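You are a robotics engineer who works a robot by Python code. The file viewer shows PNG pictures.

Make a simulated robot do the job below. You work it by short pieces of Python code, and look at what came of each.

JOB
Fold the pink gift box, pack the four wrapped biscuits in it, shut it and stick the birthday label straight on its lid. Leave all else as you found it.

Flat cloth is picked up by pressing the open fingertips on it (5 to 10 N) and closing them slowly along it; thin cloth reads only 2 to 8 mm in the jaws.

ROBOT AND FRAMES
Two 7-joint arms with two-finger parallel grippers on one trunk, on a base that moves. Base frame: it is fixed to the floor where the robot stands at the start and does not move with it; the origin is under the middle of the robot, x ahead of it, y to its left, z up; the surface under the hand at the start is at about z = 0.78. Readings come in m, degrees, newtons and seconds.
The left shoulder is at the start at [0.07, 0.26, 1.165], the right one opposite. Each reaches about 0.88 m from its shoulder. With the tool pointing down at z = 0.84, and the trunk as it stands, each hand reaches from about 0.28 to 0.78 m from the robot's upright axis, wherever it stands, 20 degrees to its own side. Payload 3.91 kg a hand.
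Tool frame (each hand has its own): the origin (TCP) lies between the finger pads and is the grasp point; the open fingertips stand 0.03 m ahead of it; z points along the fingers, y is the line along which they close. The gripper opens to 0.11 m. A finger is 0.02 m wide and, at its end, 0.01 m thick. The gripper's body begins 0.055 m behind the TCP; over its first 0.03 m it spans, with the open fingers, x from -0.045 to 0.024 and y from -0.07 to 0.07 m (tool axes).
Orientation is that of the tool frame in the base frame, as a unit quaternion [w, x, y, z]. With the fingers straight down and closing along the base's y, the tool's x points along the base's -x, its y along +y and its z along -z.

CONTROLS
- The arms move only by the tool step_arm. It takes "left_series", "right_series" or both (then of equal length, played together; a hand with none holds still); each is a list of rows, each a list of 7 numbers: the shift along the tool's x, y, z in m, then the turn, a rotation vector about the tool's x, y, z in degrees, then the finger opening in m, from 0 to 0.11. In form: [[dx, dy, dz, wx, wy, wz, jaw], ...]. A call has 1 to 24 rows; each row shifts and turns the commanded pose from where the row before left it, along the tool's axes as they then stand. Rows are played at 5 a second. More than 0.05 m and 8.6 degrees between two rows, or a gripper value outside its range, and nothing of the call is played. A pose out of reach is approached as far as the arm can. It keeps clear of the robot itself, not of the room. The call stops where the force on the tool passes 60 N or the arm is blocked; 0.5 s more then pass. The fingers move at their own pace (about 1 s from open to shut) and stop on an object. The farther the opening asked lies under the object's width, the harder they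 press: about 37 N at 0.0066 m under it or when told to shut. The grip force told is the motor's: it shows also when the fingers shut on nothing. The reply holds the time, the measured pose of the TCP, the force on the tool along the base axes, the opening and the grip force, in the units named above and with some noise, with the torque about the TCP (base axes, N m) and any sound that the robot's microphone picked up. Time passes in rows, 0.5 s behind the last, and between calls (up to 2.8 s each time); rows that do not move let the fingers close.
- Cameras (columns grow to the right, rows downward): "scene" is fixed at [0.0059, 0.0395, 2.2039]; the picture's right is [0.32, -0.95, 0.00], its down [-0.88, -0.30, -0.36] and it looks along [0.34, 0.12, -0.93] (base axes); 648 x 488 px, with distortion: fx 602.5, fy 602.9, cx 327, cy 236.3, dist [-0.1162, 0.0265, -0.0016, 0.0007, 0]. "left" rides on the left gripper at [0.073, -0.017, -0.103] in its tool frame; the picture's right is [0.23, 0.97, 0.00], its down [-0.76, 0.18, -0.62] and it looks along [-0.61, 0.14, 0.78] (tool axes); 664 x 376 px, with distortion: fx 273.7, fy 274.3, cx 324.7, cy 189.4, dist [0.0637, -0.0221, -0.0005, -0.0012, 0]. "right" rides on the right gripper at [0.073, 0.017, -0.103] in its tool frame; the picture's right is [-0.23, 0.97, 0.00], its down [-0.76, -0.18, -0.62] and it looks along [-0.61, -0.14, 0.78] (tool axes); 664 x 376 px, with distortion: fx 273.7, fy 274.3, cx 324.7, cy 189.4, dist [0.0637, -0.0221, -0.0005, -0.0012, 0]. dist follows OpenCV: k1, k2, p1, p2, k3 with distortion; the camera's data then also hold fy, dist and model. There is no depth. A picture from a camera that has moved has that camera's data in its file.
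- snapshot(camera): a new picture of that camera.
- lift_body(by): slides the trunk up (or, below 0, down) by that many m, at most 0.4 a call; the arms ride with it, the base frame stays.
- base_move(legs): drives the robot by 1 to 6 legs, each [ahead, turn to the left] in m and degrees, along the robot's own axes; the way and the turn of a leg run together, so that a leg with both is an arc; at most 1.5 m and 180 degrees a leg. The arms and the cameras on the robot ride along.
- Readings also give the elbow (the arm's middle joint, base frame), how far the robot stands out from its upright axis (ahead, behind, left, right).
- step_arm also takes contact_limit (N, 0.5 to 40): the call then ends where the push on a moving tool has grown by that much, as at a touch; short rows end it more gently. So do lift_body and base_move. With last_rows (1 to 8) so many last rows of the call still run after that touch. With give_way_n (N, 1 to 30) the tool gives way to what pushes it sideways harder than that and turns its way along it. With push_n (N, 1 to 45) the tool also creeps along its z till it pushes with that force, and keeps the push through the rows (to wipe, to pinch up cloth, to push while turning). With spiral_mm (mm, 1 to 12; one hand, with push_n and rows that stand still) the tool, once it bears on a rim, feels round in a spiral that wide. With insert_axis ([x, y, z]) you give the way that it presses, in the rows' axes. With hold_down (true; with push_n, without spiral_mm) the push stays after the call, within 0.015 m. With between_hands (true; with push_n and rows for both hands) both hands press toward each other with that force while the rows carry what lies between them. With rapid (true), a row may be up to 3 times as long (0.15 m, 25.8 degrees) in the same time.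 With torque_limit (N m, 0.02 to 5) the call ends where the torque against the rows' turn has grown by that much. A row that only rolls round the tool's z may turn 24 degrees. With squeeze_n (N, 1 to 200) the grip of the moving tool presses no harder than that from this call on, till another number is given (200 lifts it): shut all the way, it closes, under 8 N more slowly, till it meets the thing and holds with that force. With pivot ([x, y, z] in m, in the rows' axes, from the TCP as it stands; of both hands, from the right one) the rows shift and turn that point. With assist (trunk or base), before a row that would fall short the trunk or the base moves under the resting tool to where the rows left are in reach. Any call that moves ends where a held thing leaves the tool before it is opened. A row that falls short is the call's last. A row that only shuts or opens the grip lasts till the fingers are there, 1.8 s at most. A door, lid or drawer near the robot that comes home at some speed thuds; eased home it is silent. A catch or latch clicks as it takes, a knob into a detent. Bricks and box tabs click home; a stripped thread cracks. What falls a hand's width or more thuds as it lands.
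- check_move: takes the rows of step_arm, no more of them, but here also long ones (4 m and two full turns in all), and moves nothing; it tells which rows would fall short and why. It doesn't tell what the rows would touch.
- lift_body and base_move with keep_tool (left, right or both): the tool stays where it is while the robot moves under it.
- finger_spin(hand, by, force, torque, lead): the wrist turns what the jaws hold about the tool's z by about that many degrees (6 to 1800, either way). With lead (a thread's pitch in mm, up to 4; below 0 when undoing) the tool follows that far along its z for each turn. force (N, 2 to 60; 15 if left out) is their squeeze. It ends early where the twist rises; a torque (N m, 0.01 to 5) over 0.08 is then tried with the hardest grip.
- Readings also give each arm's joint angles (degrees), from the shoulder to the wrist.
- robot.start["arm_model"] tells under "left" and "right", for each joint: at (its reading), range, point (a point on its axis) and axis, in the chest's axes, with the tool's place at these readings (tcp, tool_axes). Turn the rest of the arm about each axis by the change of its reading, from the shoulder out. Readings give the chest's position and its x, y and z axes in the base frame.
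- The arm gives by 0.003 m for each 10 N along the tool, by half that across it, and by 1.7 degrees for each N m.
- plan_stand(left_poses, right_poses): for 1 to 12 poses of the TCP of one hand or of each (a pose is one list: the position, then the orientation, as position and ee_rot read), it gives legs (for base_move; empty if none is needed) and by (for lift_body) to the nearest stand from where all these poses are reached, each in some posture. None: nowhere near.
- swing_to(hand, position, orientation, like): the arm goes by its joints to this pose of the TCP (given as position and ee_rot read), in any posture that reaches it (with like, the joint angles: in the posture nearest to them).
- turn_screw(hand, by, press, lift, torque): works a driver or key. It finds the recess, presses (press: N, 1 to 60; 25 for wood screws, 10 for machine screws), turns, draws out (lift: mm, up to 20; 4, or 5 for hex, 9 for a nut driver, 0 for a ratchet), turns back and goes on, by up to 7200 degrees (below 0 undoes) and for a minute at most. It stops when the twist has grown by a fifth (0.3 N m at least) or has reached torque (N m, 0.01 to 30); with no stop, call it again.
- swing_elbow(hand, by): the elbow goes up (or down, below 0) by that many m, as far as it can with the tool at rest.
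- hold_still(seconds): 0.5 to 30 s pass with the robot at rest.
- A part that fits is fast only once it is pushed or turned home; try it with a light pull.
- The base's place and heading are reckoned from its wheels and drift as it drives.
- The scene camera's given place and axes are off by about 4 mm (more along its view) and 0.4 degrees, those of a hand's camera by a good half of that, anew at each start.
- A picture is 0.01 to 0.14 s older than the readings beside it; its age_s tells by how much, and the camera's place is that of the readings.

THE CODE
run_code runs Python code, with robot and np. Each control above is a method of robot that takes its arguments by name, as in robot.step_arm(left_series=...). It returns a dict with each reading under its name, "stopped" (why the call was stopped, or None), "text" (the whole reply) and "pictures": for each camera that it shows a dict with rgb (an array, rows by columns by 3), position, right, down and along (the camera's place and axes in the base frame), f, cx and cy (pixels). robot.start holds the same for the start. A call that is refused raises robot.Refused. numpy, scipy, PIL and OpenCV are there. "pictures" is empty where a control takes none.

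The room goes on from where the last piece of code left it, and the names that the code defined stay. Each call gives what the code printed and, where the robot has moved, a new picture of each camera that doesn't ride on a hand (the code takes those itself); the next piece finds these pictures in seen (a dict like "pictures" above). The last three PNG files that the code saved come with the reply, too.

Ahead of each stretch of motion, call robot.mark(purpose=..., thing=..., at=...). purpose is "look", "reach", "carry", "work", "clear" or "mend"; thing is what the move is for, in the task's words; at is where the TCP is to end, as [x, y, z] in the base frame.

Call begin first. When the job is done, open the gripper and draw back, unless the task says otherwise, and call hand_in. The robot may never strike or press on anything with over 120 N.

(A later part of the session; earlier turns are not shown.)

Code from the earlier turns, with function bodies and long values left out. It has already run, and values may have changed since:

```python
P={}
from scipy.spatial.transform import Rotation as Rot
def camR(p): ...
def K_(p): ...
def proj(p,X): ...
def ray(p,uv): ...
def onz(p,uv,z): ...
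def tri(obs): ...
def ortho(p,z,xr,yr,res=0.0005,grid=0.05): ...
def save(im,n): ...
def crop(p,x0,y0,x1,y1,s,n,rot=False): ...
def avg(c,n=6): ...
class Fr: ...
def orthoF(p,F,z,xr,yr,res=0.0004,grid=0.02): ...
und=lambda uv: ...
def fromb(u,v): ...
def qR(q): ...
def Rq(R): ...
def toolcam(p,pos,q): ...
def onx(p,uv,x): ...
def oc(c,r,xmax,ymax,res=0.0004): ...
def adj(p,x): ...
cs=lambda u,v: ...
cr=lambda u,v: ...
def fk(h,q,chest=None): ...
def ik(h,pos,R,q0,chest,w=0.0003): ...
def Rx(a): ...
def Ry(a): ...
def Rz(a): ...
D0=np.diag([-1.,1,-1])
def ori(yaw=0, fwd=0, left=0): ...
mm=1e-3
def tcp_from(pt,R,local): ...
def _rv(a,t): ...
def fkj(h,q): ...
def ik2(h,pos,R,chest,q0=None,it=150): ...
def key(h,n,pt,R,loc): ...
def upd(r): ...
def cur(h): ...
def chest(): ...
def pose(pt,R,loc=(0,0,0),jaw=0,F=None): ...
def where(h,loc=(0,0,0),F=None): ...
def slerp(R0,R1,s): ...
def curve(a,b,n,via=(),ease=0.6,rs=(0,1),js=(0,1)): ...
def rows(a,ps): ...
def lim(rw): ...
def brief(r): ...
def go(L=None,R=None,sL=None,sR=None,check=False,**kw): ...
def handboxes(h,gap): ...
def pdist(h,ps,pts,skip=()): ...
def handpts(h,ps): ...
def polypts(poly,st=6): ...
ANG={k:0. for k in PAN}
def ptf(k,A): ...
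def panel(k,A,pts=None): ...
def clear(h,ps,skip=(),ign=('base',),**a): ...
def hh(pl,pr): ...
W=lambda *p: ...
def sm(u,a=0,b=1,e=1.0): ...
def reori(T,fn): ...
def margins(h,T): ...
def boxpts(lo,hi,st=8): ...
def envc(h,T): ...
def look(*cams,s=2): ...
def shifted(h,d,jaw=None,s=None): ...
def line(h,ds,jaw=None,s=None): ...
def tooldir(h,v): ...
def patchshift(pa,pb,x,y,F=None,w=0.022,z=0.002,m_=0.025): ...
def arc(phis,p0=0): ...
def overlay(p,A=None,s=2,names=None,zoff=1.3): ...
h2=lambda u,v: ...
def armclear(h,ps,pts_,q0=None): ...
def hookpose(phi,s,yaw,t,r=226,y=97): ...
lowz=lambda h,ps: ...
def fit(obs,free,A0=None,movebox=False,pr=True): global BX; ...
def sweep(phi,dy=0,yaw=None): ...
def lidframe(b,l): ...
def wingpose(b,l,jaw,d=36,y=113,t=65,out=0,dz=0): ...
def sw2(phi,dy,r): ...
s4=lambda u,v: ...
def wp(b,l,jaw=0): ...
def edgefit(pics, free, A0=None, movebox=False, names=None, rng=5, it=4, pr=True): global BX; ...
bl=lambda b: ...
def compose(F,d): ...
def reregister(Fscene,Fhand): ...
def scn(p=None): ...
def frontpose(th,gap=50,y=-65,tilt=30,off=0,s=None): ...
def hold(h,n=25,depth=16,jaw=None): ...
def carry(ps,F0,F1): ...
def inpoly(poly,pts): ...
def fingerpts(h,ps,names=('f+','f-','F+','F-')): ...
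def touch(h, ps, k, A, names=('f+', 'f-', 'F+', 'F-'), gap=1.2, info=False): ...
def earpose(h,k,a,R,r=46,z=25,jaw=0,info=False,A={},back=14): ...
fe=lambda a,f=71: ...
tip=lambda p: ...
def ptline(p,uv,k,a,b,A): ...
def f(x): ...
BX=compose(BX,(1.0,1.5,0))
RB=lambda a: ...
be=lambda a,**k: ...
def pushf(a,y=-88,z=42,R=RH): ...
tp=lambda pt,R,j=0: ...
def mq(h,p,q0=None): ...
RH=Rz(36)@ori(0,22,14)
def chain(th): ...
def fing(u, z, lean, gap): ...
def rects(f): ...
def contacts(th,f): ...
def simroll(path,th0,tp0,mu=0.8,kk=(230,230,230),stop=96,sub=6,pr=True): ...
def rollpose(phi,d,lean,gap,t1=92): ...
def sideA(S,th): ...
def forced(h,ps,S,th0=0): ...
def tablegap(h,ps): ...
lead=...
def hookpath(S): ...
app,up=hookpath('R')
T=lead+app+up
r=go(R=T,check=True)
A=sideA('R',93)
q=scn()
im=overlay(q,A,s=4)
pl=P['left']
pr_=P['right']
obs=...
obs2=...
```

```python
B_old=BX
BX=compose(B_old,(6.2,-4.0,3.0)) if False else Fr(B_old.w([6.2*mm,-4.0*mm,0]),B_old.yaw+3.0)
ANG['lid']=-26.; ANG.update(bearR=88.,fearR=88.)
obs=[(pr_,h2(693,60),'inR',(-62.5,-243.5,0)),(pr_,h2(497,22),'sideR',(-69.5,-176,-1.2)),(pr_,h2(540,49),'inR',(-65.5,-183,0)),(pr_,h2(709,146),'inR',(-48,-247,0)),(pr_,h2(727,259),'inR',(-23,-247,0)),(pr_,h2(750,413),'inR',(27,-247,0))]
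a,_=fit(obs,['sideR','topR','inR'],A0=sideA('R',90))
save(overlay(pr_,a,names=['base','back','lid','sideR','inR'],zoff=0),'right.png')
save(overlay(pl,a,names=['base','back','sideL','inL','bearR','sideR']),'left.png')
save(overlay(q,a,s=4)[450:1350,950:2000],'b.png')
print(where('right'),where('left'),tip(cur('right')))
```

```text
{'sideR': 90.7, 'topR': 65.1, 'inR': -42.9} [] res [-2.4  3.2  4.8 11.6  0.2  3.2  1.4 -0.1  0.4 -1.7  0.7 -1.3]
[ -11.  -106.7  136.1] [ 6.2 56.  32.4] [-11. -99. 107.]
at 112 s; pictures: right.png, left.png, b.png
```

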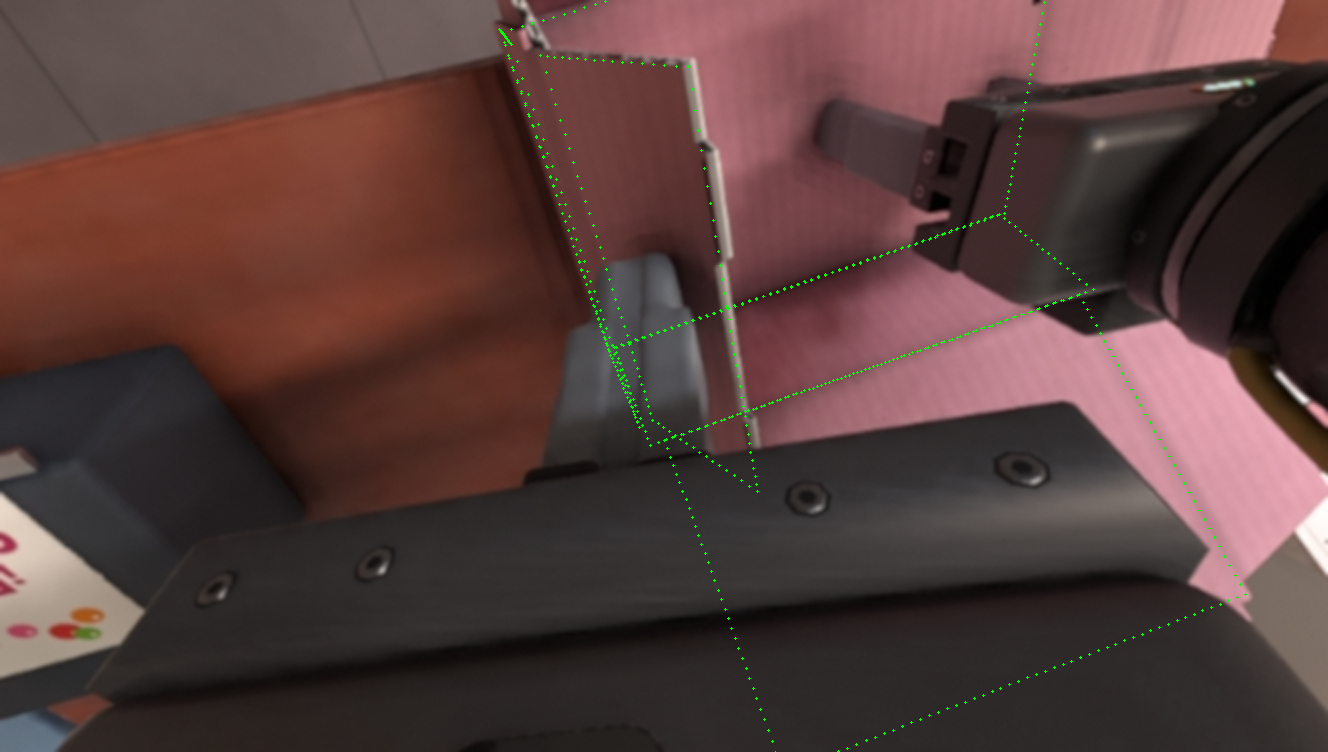

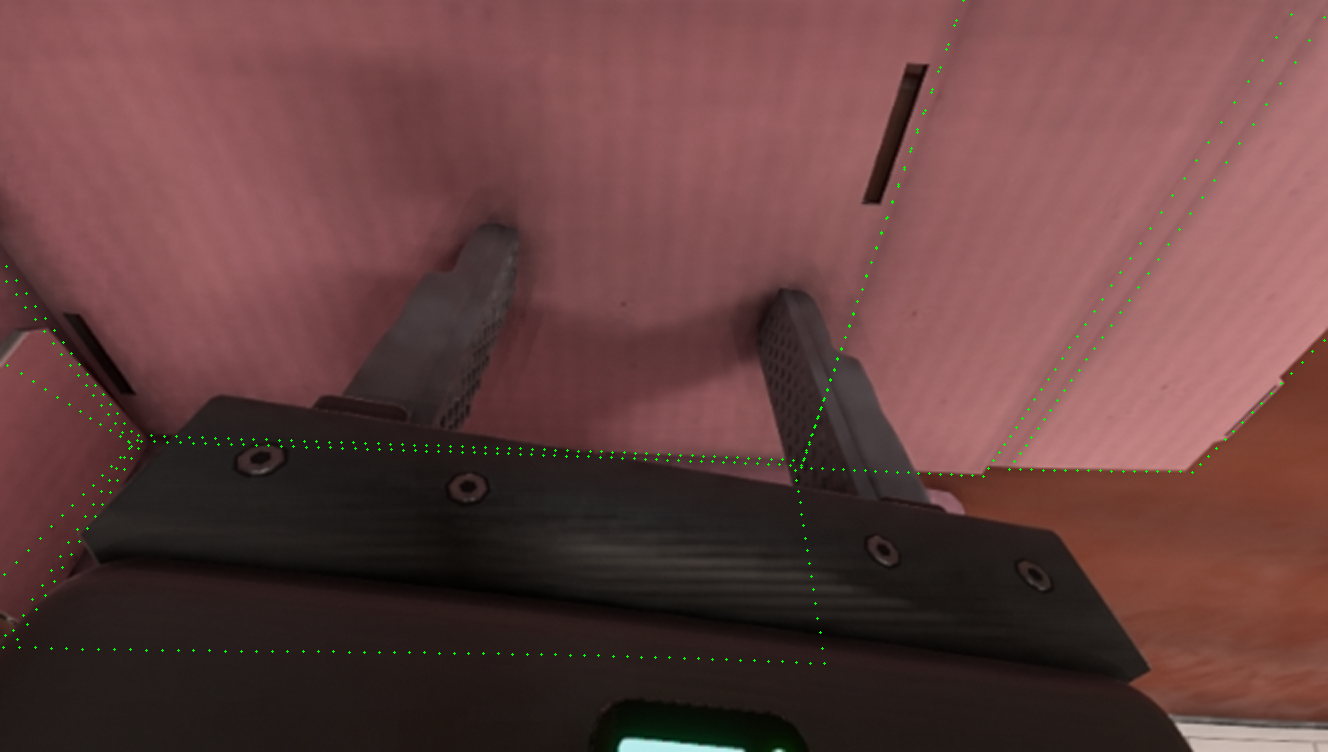

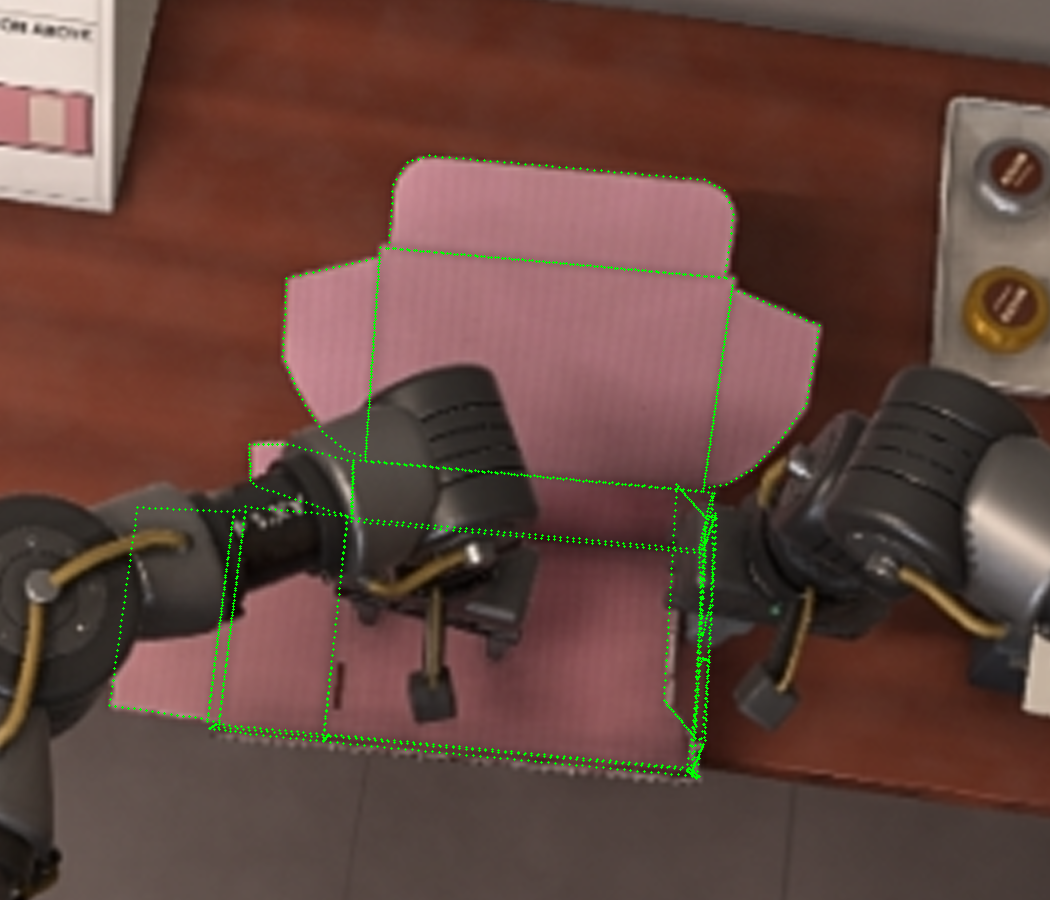

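```python
ANG.update(sideA('R',90)); ANG['front']=68.
def rollp(S,u,z,lean,gap,x=2,yaw=0,fwd=0):
    s=1 if S=='R' else -1
    return pose([x,-s*u,z],Rz(s*yaw)@ori(0,fwd,s*lean),[0,s*gap/2,30],gap)
phs=[(30,40,15,12),(42,40,15,26),(55,40,15,40),(68,40,15,54),(82,40,15,66),(96,39,14,70),(110,38,12,66),(123,38,10,56),(135,38,7,45),(146,40,5,35)]
RP=[rollpose(*a) for a in phs]
xs=[-9,-6,-3,0,1,2,2,2,2,2]
T=[rollp('R',*p,x=x) for p,x in zip(RP,xs)]
for a,p,t in zip(phs,RP,T):
    A=dict(sideR=92,topR=a[0]/2,inR=a[0]/2)
    o=BX.l(t[0]+t[1]@np.array([0,-t[2]/2,.03]))*1000
    print(a,np.round(p),'outer tip',o.round(0),hh(cur('left'),t),clear('right',t,skip=('f+','F+'),**A))
print(margins('right',T)); r=go(R=T,check=True)
```

```text
(30, 40, 15, 12) [ 96. 104.  15.  12.] outer tip [  -9. -108.  101.] (np.float64(60.0), 'wrist') [(15.6, 'f-', 'inR'), (28.4, 'f-', 'topR')]
(42, 40, 15, 26) [89. 99. 15. 26.] outer tip [  -6. -114.   92.] (np.float64(59.0), 'wrist') [(19.5, 'f-', 'inR'), (21.9, 'f-', 'topR')]
(55, 40, 15, 40) [82. 92. 15. 40.] outer tip [  -3. -121.   81.] (np.float64(58.7), 'body') [(17.7, 'f-', 'topR'), (17.7, 'f-', 'inR')]
(68, 40, 15, 54) [77. 83. 15. 54.] outer tip [   0. -129.   69.] (np.float64(54.5), 'body') [(20.0, 'f-', 'sideR'), (20.0, 'f-', 'topR')]
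(82, 40, 15, 66) [65. 76. 15. 66.] outer tip [   1. -129.   59.] (np.float64(44.9), 'body') [(18.8, 'f-', 'bearR'), (19.1, 'f-', 'sideR')]
(96, 39, 14, 70) [66. 65. 14. 70.] outer tip [   2. -134.   48.] (np.float64(42.2), 'body') [(22.3, 'f-', 'bearR'), (23.0, 'f-', 'fearR')]
(110, 38, 12, 66) [68. 56. 12. 66.] outer tip [   2. -133.   42.] (np.float64(39.1), 'body') [(21.5, 'f-', 'bearR'), (21.7, 'f-', 'fearR')]
(123, 38, 10, 56) [72. 47. 10. 56.] outer tip [   2. -127.   38.] (np.float64(34.6), 'body') [(15.5, 'f-', 'bearR'), (15.6, 'f-', 'fearR')]
(135, 38, 7, 45) [76. 41.  7. 45.] outer tip [   2. -121.   35.] (np.float64(29.2), 'body') [(9.7, 'f-', 'bearR'), (9.8, 'f-', 'fearR')]
(146, 40, 5, 35) [81. 34.  5. 35.] outer tip [   2. -116.   31.] (np.float64(25.6), 'body') [(4.4, 'f-', 'bearR'), (4.6, 'f-', 'fearR')]
([13, 13, 14, 15, 15, 16, 16, 15, 14, 14], array([  94.,   12., -111.,   79.,  -66.,   10.,  158.]))
right_series 10 (np.float64(0.011), np.float64(3.0))
every row is in reach
at 112 s; pictures: scene
```

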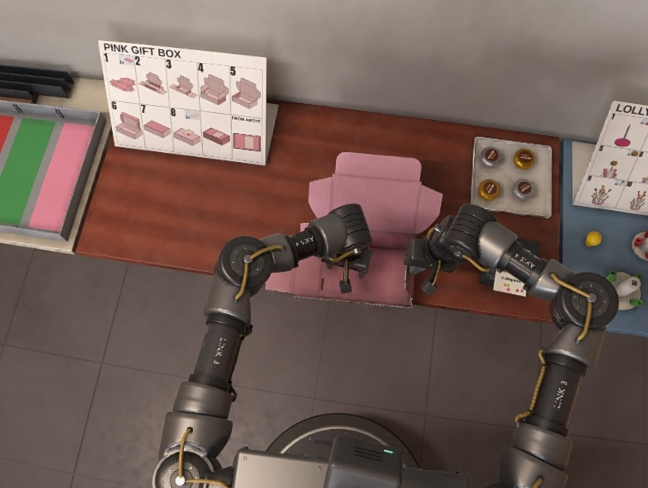

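```python
phs=[(30,40,15,12),(42,40,15,25),(55,40,15,38),(68,40,15,50),(82,40,15,60),(96,39,14,62),(110,38,12,59),(123,38,10,52),(135,38,7,43)]
RP=[rollpose(*a) for a in phs]
T=[rollp('R',*p,x=x) for p,x in zip(RP,xs)]
robot.mark(purpose='work',thing='pink gift box right inner wall (roll in over the ears)',at=[float(v) for v in rollp('R',104,12,0,8)[0]])
go(R=T); look('right','left')
A=dict(sideR=92,topR=70,inR=65)
save(overlay(P['right'],A,names=['base','front','sideR','inR']),'right.png')
save(overlay(P['left'],A,names=['base','sideR','inR']),'left.png')
q=scn(); im=overlay(q,A,s=4); save(im[450:1350,950:2000],'b.png')
```

```text
t 114.8 stopped None
right joints allow a turn about the tool's z of: [20.0, -350.0]
  left tcp [ 6.  54.2 30.9] F [12.2 -4.7 26.4] T [ 0.1  -0.14  0.02] gap 0.07 grip 0.0 q [  88    0 -108   65  -72    4  146]
  right tcp [  1.6 -93.   94.7] F [-8.1  6.2 48.9] T [1.69 0.33 0.09] gap 0.0456 grip 6.7 q [  93   16 -102   80  -69    9  155]
at 115 s; pictures: scene, right.png, left.png, b.png
```

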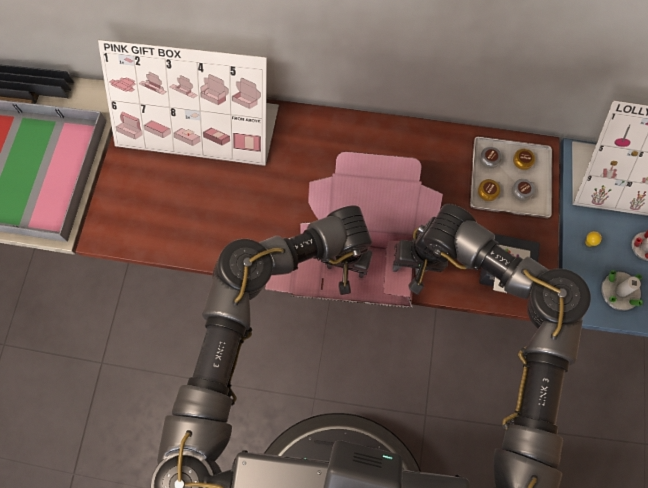

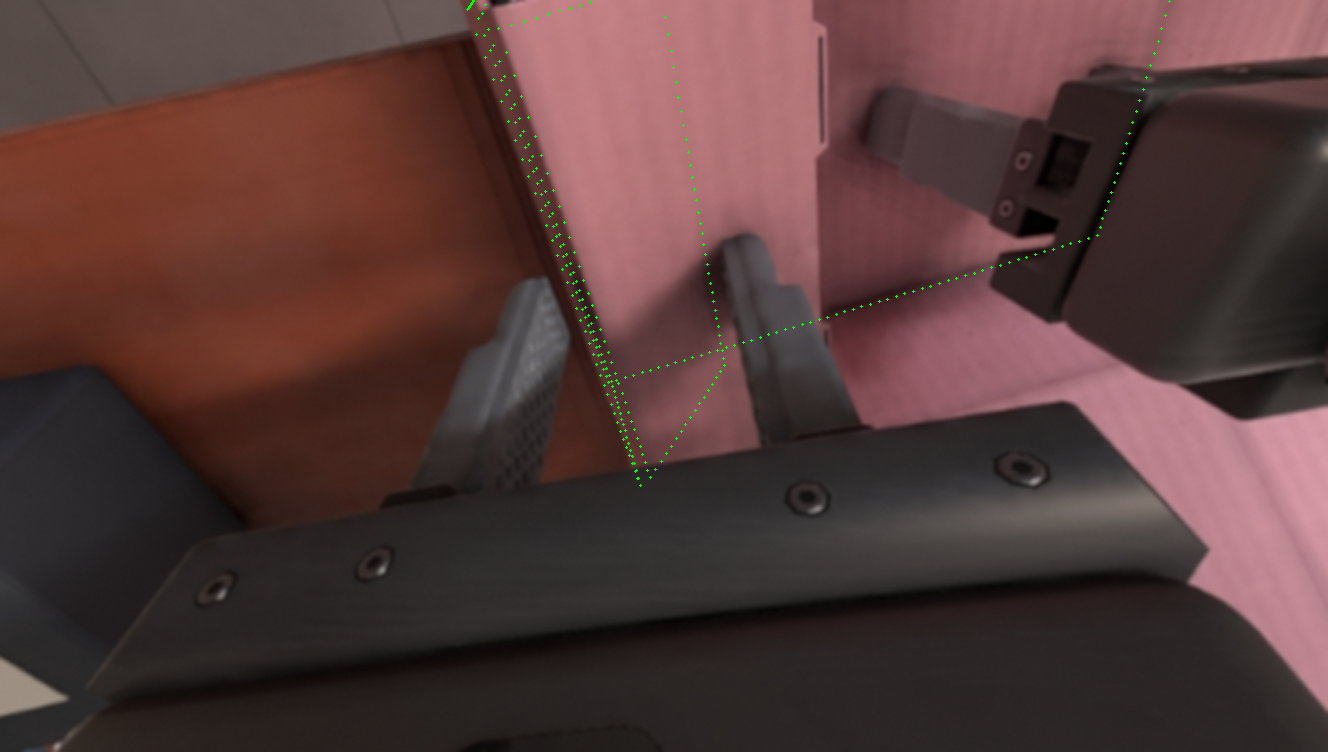

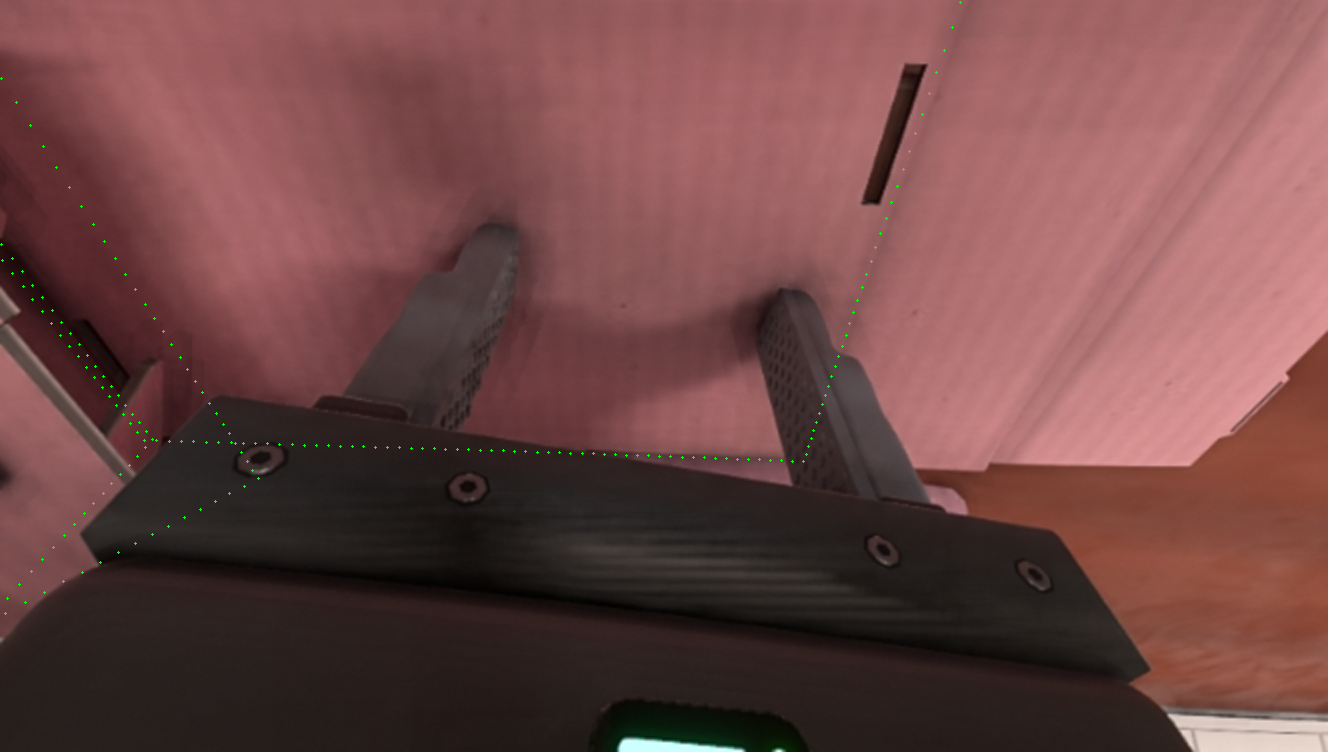

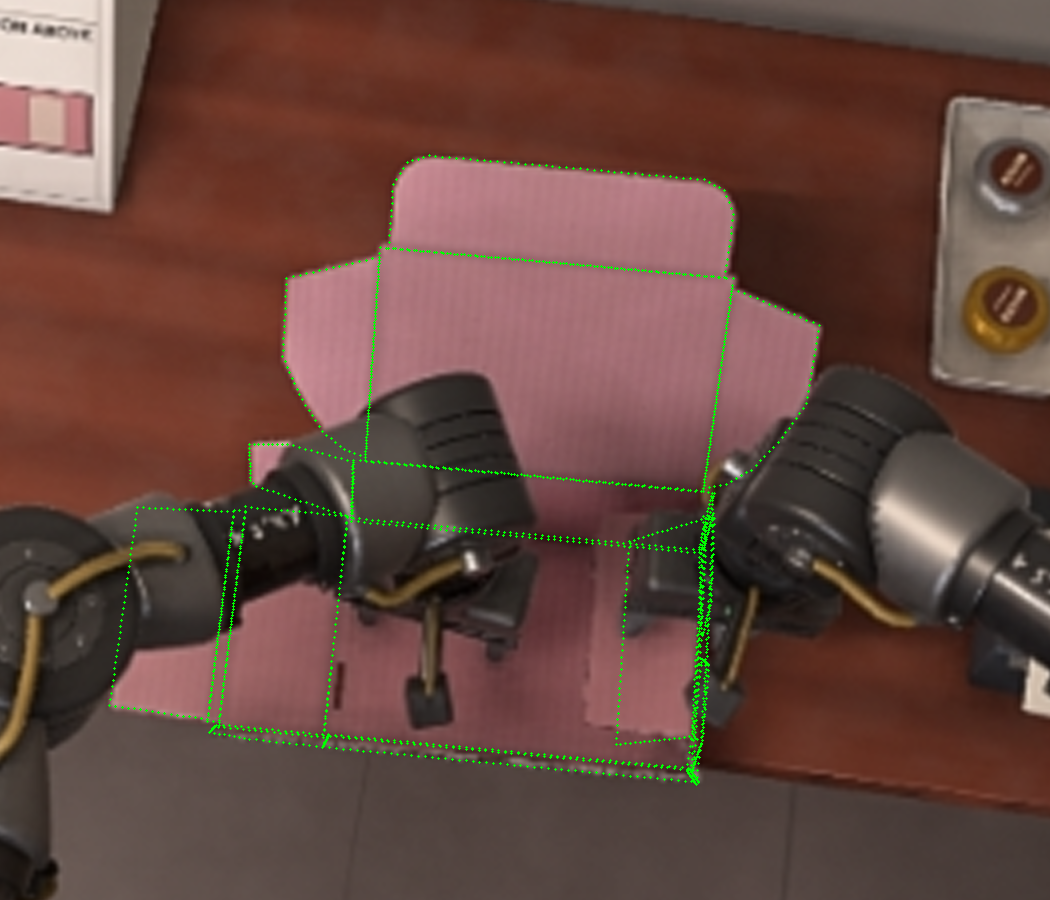

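```python
pl=P['left']; pr_=P['right']
crop(pl,0,110,130,300,8,'a.png')
crop(pr_,200,0,440,130,5,'b.png')
print(BX.l(onz(pl,h2(160,362),0.7808+0.004))*1000)
print('right', tip(cur('right')), np.degrees(Rot.from_matrix(BX.R.T@cur('right')[1]@D0.T).as_rotvec()).round(1))
obs=[(pr_,h2(497,8),'inR',(-65.5,-183,-1.2)),(pr_,h2(826,27),'inR',(-48,-247,-1.2)),(pr_,h2(829,148),'inR',(-23,-247,-1.2)),(pr_,h2(829,325),'inR',(27,-247,-1.2)),(q,s4(588,722),'inR',(-62.5,-243.5,0))]
a,_=fit(obs,['sideR','topR','inR'],A0=dict(sideR=92,topR=55,inR=40))
crop(q,360,230,440,320,10,'c.png')
```

```text
[[ 36.71084695 -87.80586117   4.        ]]
right [  2. -87.  65.] [10.8 -0.4  0.6]
{'sideR': 97.5, 'topR': 153.9, 'inR': -77.7} [] res [ 6.9  6.9 -1.1  4.4 -2.   3.4 -0.5 -1.1 -0.6 -0. ]
at 115 s; pictures: a.png, b.png, c.png
```

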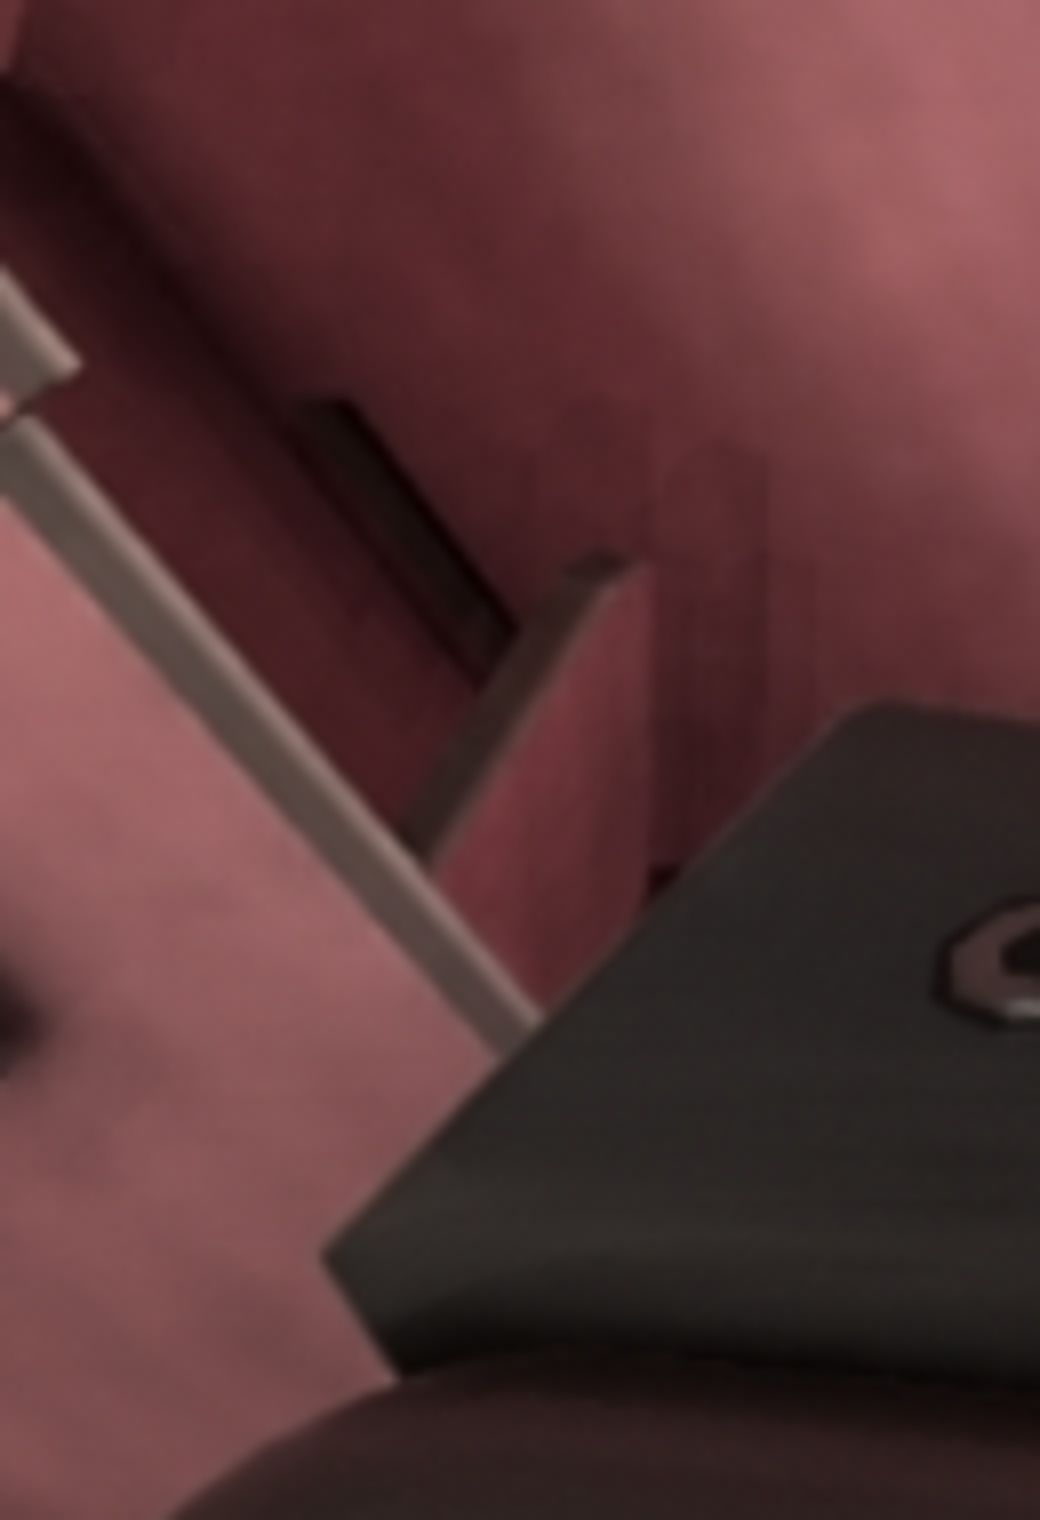

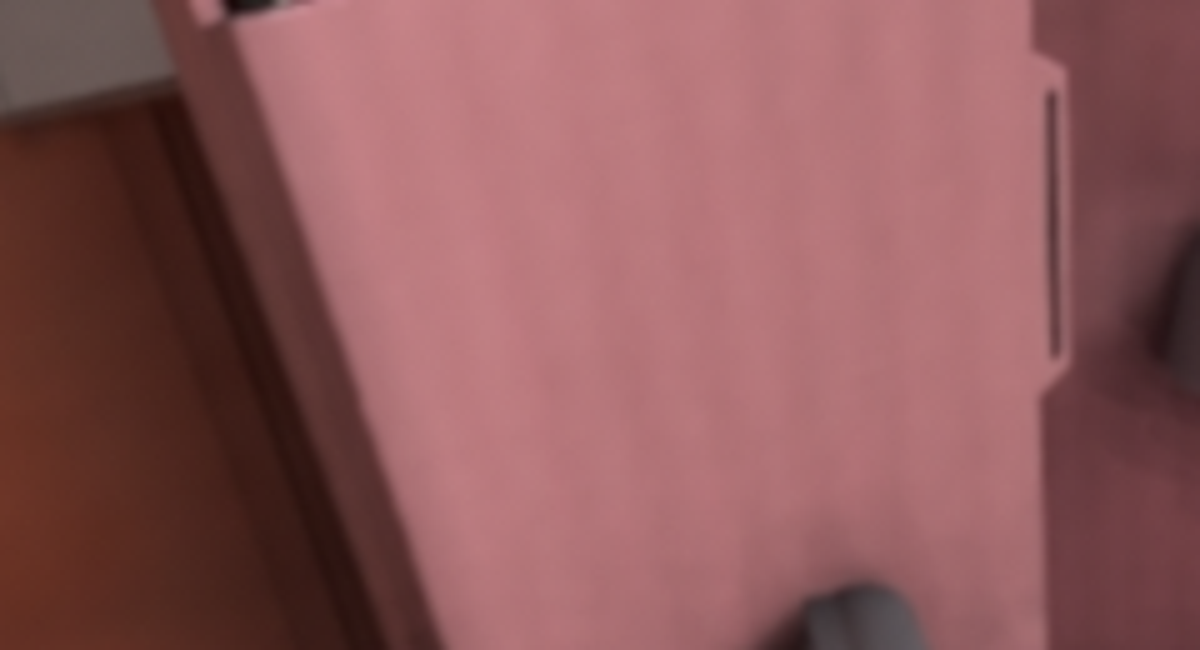

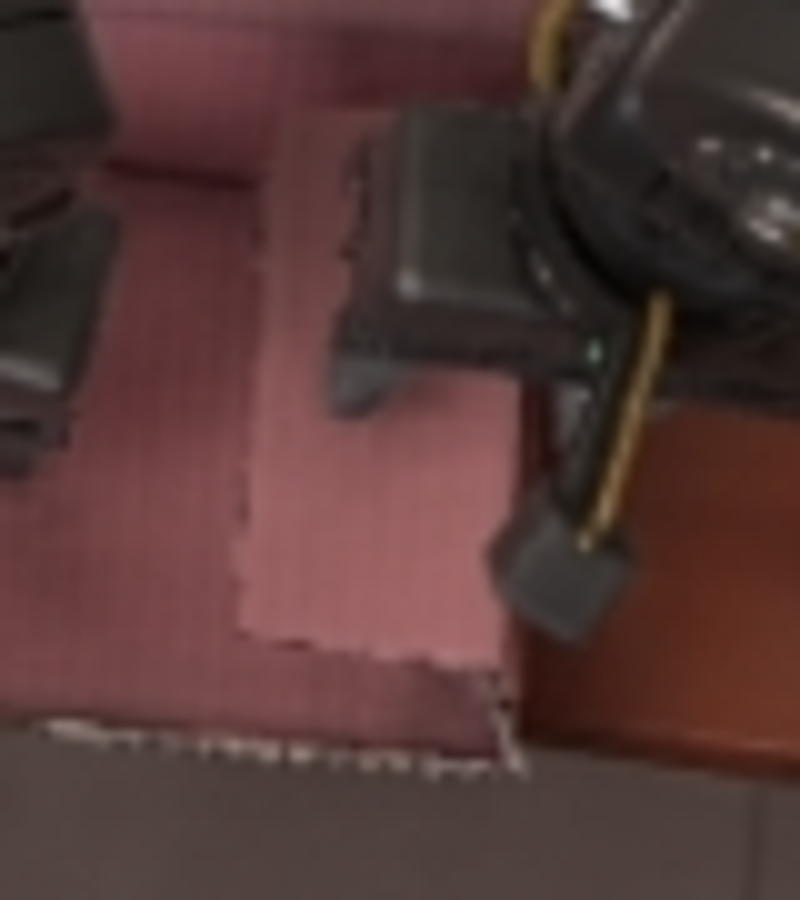

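```python
RCMD=T[-1]
a,_=fit([(pl,h2(158,361),'bearR',(78,-176,0)),(q,s4(696,777),'front',(-130.5,-109,0))],['bearR','front'],A0=dict(bearR=120))
ANG.update(a); ANG.update(fearR=110.,sideR=96.,topR=50.,inR=35.)
RBL=lambda a: Rz(-15)@ori(0,32-16*sm(a,-20,80),-8-10*sm(a,20,120))
bl=lambda a,**k: earpose('left','bearL',a,RBL(a),z=27-15*sm(a,80,155),r=57-12*sm(a,-20,60),**k)
BL=[bl(a) for a in (-8,10,30,50,72,94,112,128,142,154,163,168,168)]
RL=[bl(a) for a in (152,134,114,94,74)]
c=cur('left'); sL=(c[0]-np.array([0,0,.012]),c[1],c[2]); R0=BX.R.T@c[1]
pts=[(7,58,14,62),(12,84,24,44),(22,118,29,24),(36,156,31,6),(56,188,32,0),(83,206,31,0),(108,205,28,0),(127,194,25,0),(136,177,23,0),(135,160,22,0)]
TL=[tp(p[:3],slerp(R0,RBL(-16),sm(i+1,0,9,0.5)),p[3]) for i,p in enumerate(pts)]
for p in TL+BL+RL: print(tip(p),lowz('left',p),clear('left',p),hh(p,cur('right')))
print(envc('left',TL+BL+RL),margins('left',TL+BL+RL))
r=go(L=TL+BL,sL=sL,check=True)
```

```text
{'bearR': 126.3, 'front': 71.6} [] res [ 0.1 -0.3  0.7  0.1]
[ 7. 58. 14.] 12.8 [(17.4, 'f+', 'sideL'), (44.4, 'body', 'inR')] (np.float64(28.7), 'body')
[12. 84. 24.] 21.9 [(21.0, 'f+', 'sideL'), (49.0, 'f+', 'back')] (np.float64(57.7), 'body')
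[ 22. 118.  29.] 26.2 [(25.3, 'f+', 'sideL'), (43.6, 'f+', 'topL')] (np.float64(94.8), 'body')
[ 36. 156.  31.] 27.7 [(26.9, 'f+', 'sideL'), (27.5, 'f+', 'topL')] (np.float64(136.1), 'body')
[ 56. 188.  32.] 28.0 [(27.1, 'f+', 'inL'), (28.3, 'f-', 'topL')] (np.float64(171.3), 'body')
[ 83. 206.  31.] 26.2 [(23.4, 'f-', 'bearL'), (26.5, 'f+', 'inL')] (np.float64(194.7), 'body')
[108. 205.  28.] 22.5 [(22.8, 'f-', 'bearL'), (36.8, 'f-', 'inL')] (np.float64(200.9), 'body')
[127. 194.  25.] 18.9 [(15.1, 'F-', 'bearL'), (24.1, 'body', 'wingL')] (np.float64(196.7), 'body')
[136. 177.  23.] 16.5 [(9.2, 'F-', 'bearL'), (14.7, 'body', 'wingL')] (np.float64(184.1), 'body')
[135. 160.  22.] 15.5 [(5.1, 'F-', 'bearL'), (10.0, 'body', 'wingL')] (np.float64(167.7), 'body')
[125. 159.  21.] 14.1 [(-2.9, 'F-', 'bearL'), (15.5, 'body', 'wingL')] (np.float64(164.7), 'body')
[105. 168.  21.] 15.1 [(-4.4, 'f-', 'bearL'), (26.5, 'f-', 'sideL')] (np.float64(167.5), 'body')
[ 81. 167.  23.] 17.6 [(4.9, 'f+', 'bearL'), (16.7, 'f+', 'sideL')] (np.float64(161.8), 'body')
[ 58. 156.  25.] 20.6 [(19.6, 'f+', 'sideL'), (22.0, 'f+', 'topL')] (np.float64(149.3), 'body')
[ 39. 135.  27.] 22.3 [(21.6, 'f+', 'sideL'), (35.6, 'f+', 'bearL')] (np.float64(131.4), 'body')
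[ 31. 117.  26.] 20.4 [(19.7, 'f+', 'sideL'), (37.2, 'f+', 'bearL')] (np.float64(119.9), 'body')
[ 29. 104.  21.] 15.6 [(14.7, 'f+', 'sideL'), (35.1, 'f+', 'back')] (np.float64(110.2), 'body')
[31. 91. 16.] 10.8 [(14.7, 'f+', 'sideL'), (31.9, 'f+', 'back')] (np.float64(100.0), 'body')
[37. 81. 13.] 7.3 [(22.2, 'f+', 'sideL'), (25.7, 'f+', 'back')] (np.float64(91.5), 'body')
[45. 73. 11.] 5.8 [(18.1, 'f+', 'back'), (23.2, 'body', 'wingL')] (np.float64(85.4), 'body')
[51. 69. 11.] 5.6 [(11.6, 'f+', 'back'), (16.1, 'body', 'wingL')] (np.float64(82.3), 'body')
[54. 67. 11.] 5.8 [(9.4, 'f+', 'back'), (13.1, 'body', 'wingL')] (np.float64(81.2), 'body')
[54. 67. 11.] 5.8 [(9.4, 'f+', 'back'), (13.1, 'body', 'wingL')] (np.float64(81.2), 'body')
[43. 74. 11.] 5.9 [(19.4, 'f+', 'back'), (24.9, 'body', 'wingL')] (np.float64(86.3), 'body')
[33. 87. 15.] 9.1 [(17.5, 'f+', 'sideL'), (29.6, 'f+', 'back')] (np.float64(96.3), 'body')
[ 29. 102.  20.] 15.0 [(14.0, 'f+', 'sideL'), (34.9, 'f+', 'back')] (np.float64(109.0), 'body')
[ 31. 117.  26.] 20.4 [(19.7, 'f+', 'sideL'), (37.2, 'f+', 'bearL')] (np.float64(119.9), 'body')
[ 38. 132.  27.] 22.4 [(21.5, 'f+', 'sideL'), (36.1, 'f+', 'bearL')] (np.float64(129.6), 'body')
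(162.5, 'card', 8) ([18, 19, 22, 26, 29, 33, 37, 40, 41, 40, 39, 36, 32, 30, 31, 32, 32, 32, 33, 33, 33, 33, 33, 33, 32, 32, 32, 31], array([  89.,   25., -106.,   86.,  -53.,   -3.,  139.]))
left_series 23 (np.float64(0.0409), np.float64(4.92))
every row is in reach
at 115 s; pictures: scene
```

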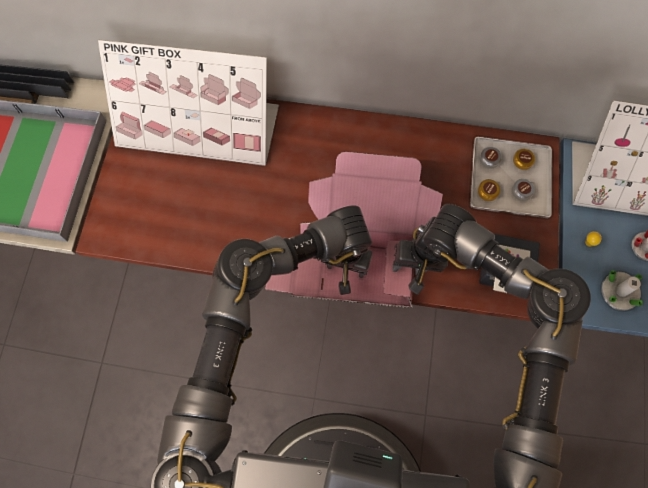

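```python
up_=lambda p,dz:(p[0]+np.array([0,0,dz*mm]),p[1],p[2])
RT=[up_(RCMD,4)]+[up_(RCMD,8)]*(len(TL)-1)
robot.mark(purpose='reach',thing='pink gift box left back ear',at=[float(v) for v in TL[-1][0]])
go(L=TL,R=RT,sL=sL,sR=RCMD); RCMD=RT[-1]
print(BX.l(TL[-1][0])*1000)
look('left')
save(overlay(P['left'],{},names=['base','back','sideL','inL','bearL','wingL']),'left.png')
q=scn(); im=overlay(q,{},s=4); save(im[450:1350,950:2000],'b.png')
```

```text
t 118.2 stopped None
left joints allow a turn about the tool's z of: [320.0, -220.0] | right joints allow a turn about the tool's z of: [20.0, -350.0]
  left tcp [120.7 169.3  43.8] F [-0.6 -0.3  0.5] T [0.01 0.04 0.  ] gap 0.0 grip 27.6 q [  84   25 -104   75  -43  -13  125]
  right tcp [  2.1 -93.1  92. ] F [-6.8  6.5 30.8] T [1.   0.2  0.16] gap 0.045 grip 5.5 q [  93   15 -103   80  -69    9  155]
[120.59335722 167.52890275  47.21436628]
at 118 s; pictures: scene, left.png, b.png
```

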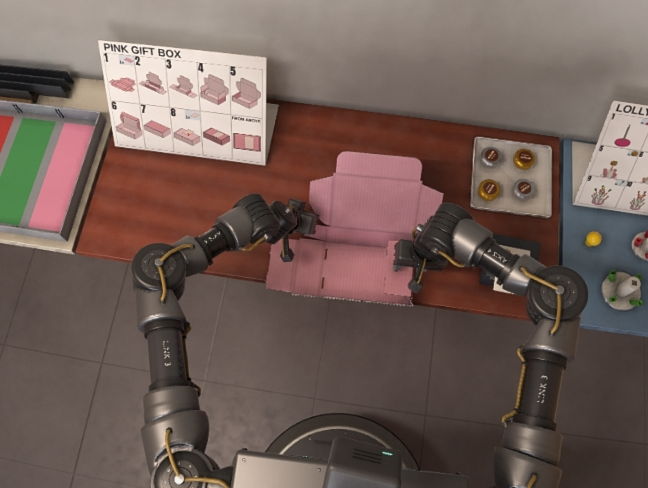

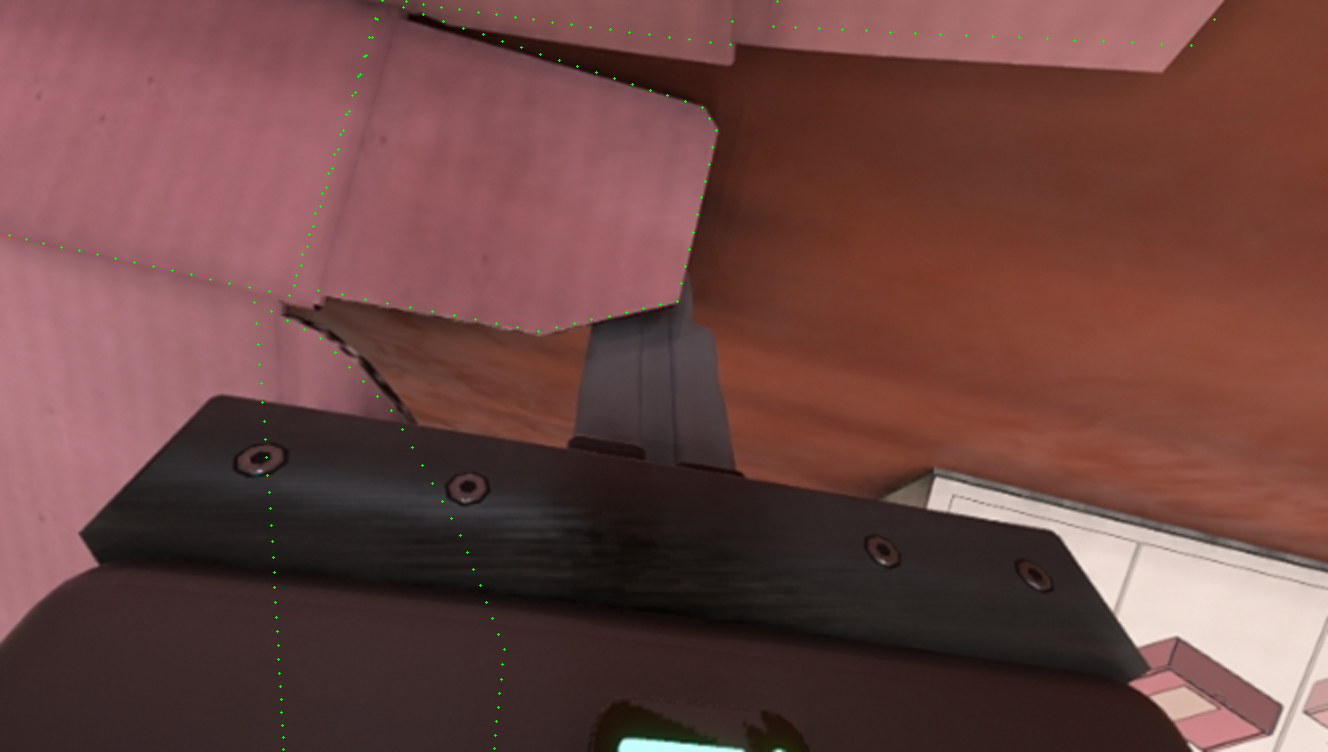

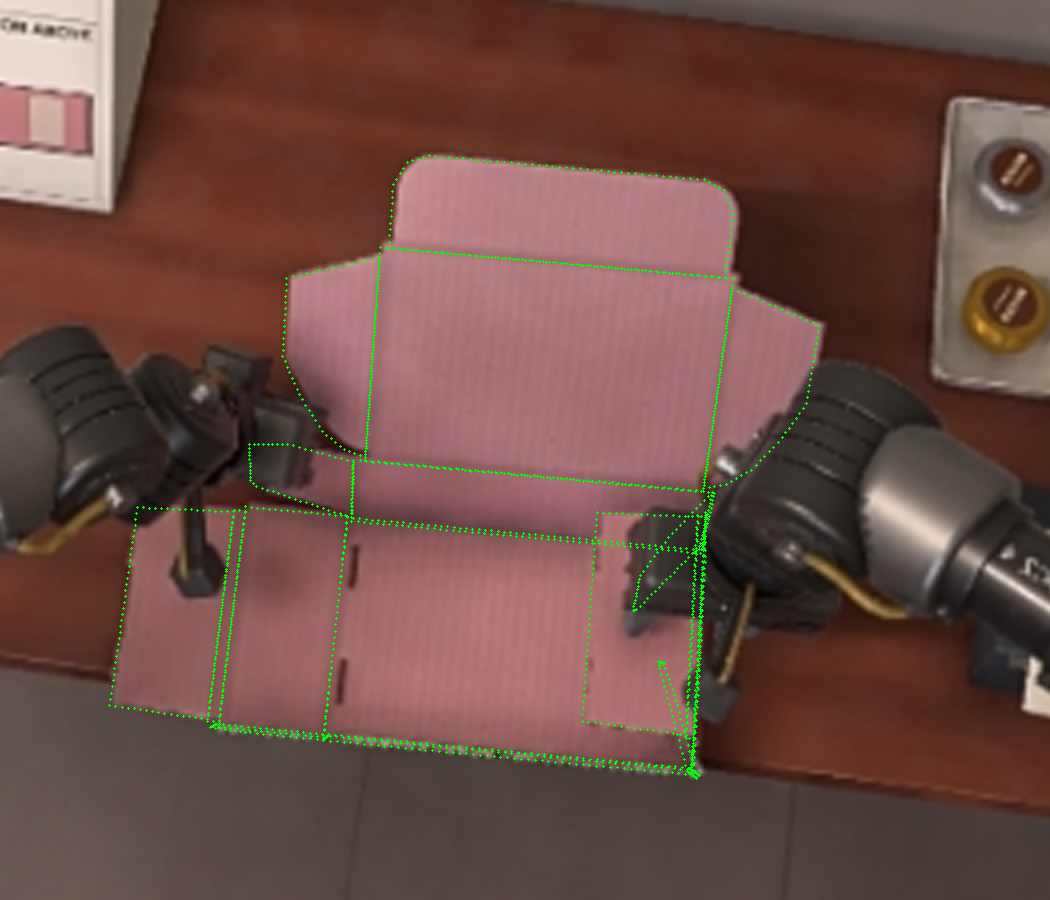

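```python
pl=P['left']
for uv in [(734,65),(1163,71),(407,15)]: print((BX.l(onz(pl,h2(*uv),0.7808+0.0024))*1000).round(1))
print((BX.l(pl['position'])*1000).round(0))
bl=lambda a,**k: earpose('left','bearL',a,RBL(a),z=27-12*sm(a,80,155),r=56-12*sm(a,-20,60),**k)
BL=[bl(a) for a in (-8,10,30,50,72,94,112,128,142,154,163,168,168)]
robot.mark(purpose='work',thing='pink gift box left back ear (fold in)',at=[float(v) for v in BL[-1][0]])
go(L=BL); look('left')
save(overlay(P['left'],dict(bearL=165),names=['base','back','sideL','inL','bearL','inR']),'left.png')
q=scn(); im=overlay(q,dict(bearL=165),s=4); save(im[450:1350,950:2000],'b.png')
```

```text
[[ 77.2 177.    2.4]]
[[ 70.6 242.7   2.4]]
[[ 76.1 111.    2.4]]
[  6. 190.  97.]
t 120.9 stopped None
left joints allow a turn about the tool's z of: [330.0, -50.0]
  left tcp [51.  79.1 40.4] F [-0.4  0.2  0.2] T [0.01 0.1  0.  ] gap 0.0 grip 28.1 q [ 82  18 -99  76 -54  -3 135]
  right tcp [  1.5 -93.8  91.2] F [-5.7  5.8 29.7] T [0.96 0.24 0.18] gap 0.045 grip 5.1 q [  92   15 -103   80  -69    9  155]
at 121 s; pictures: scene, left.png, b.png
```

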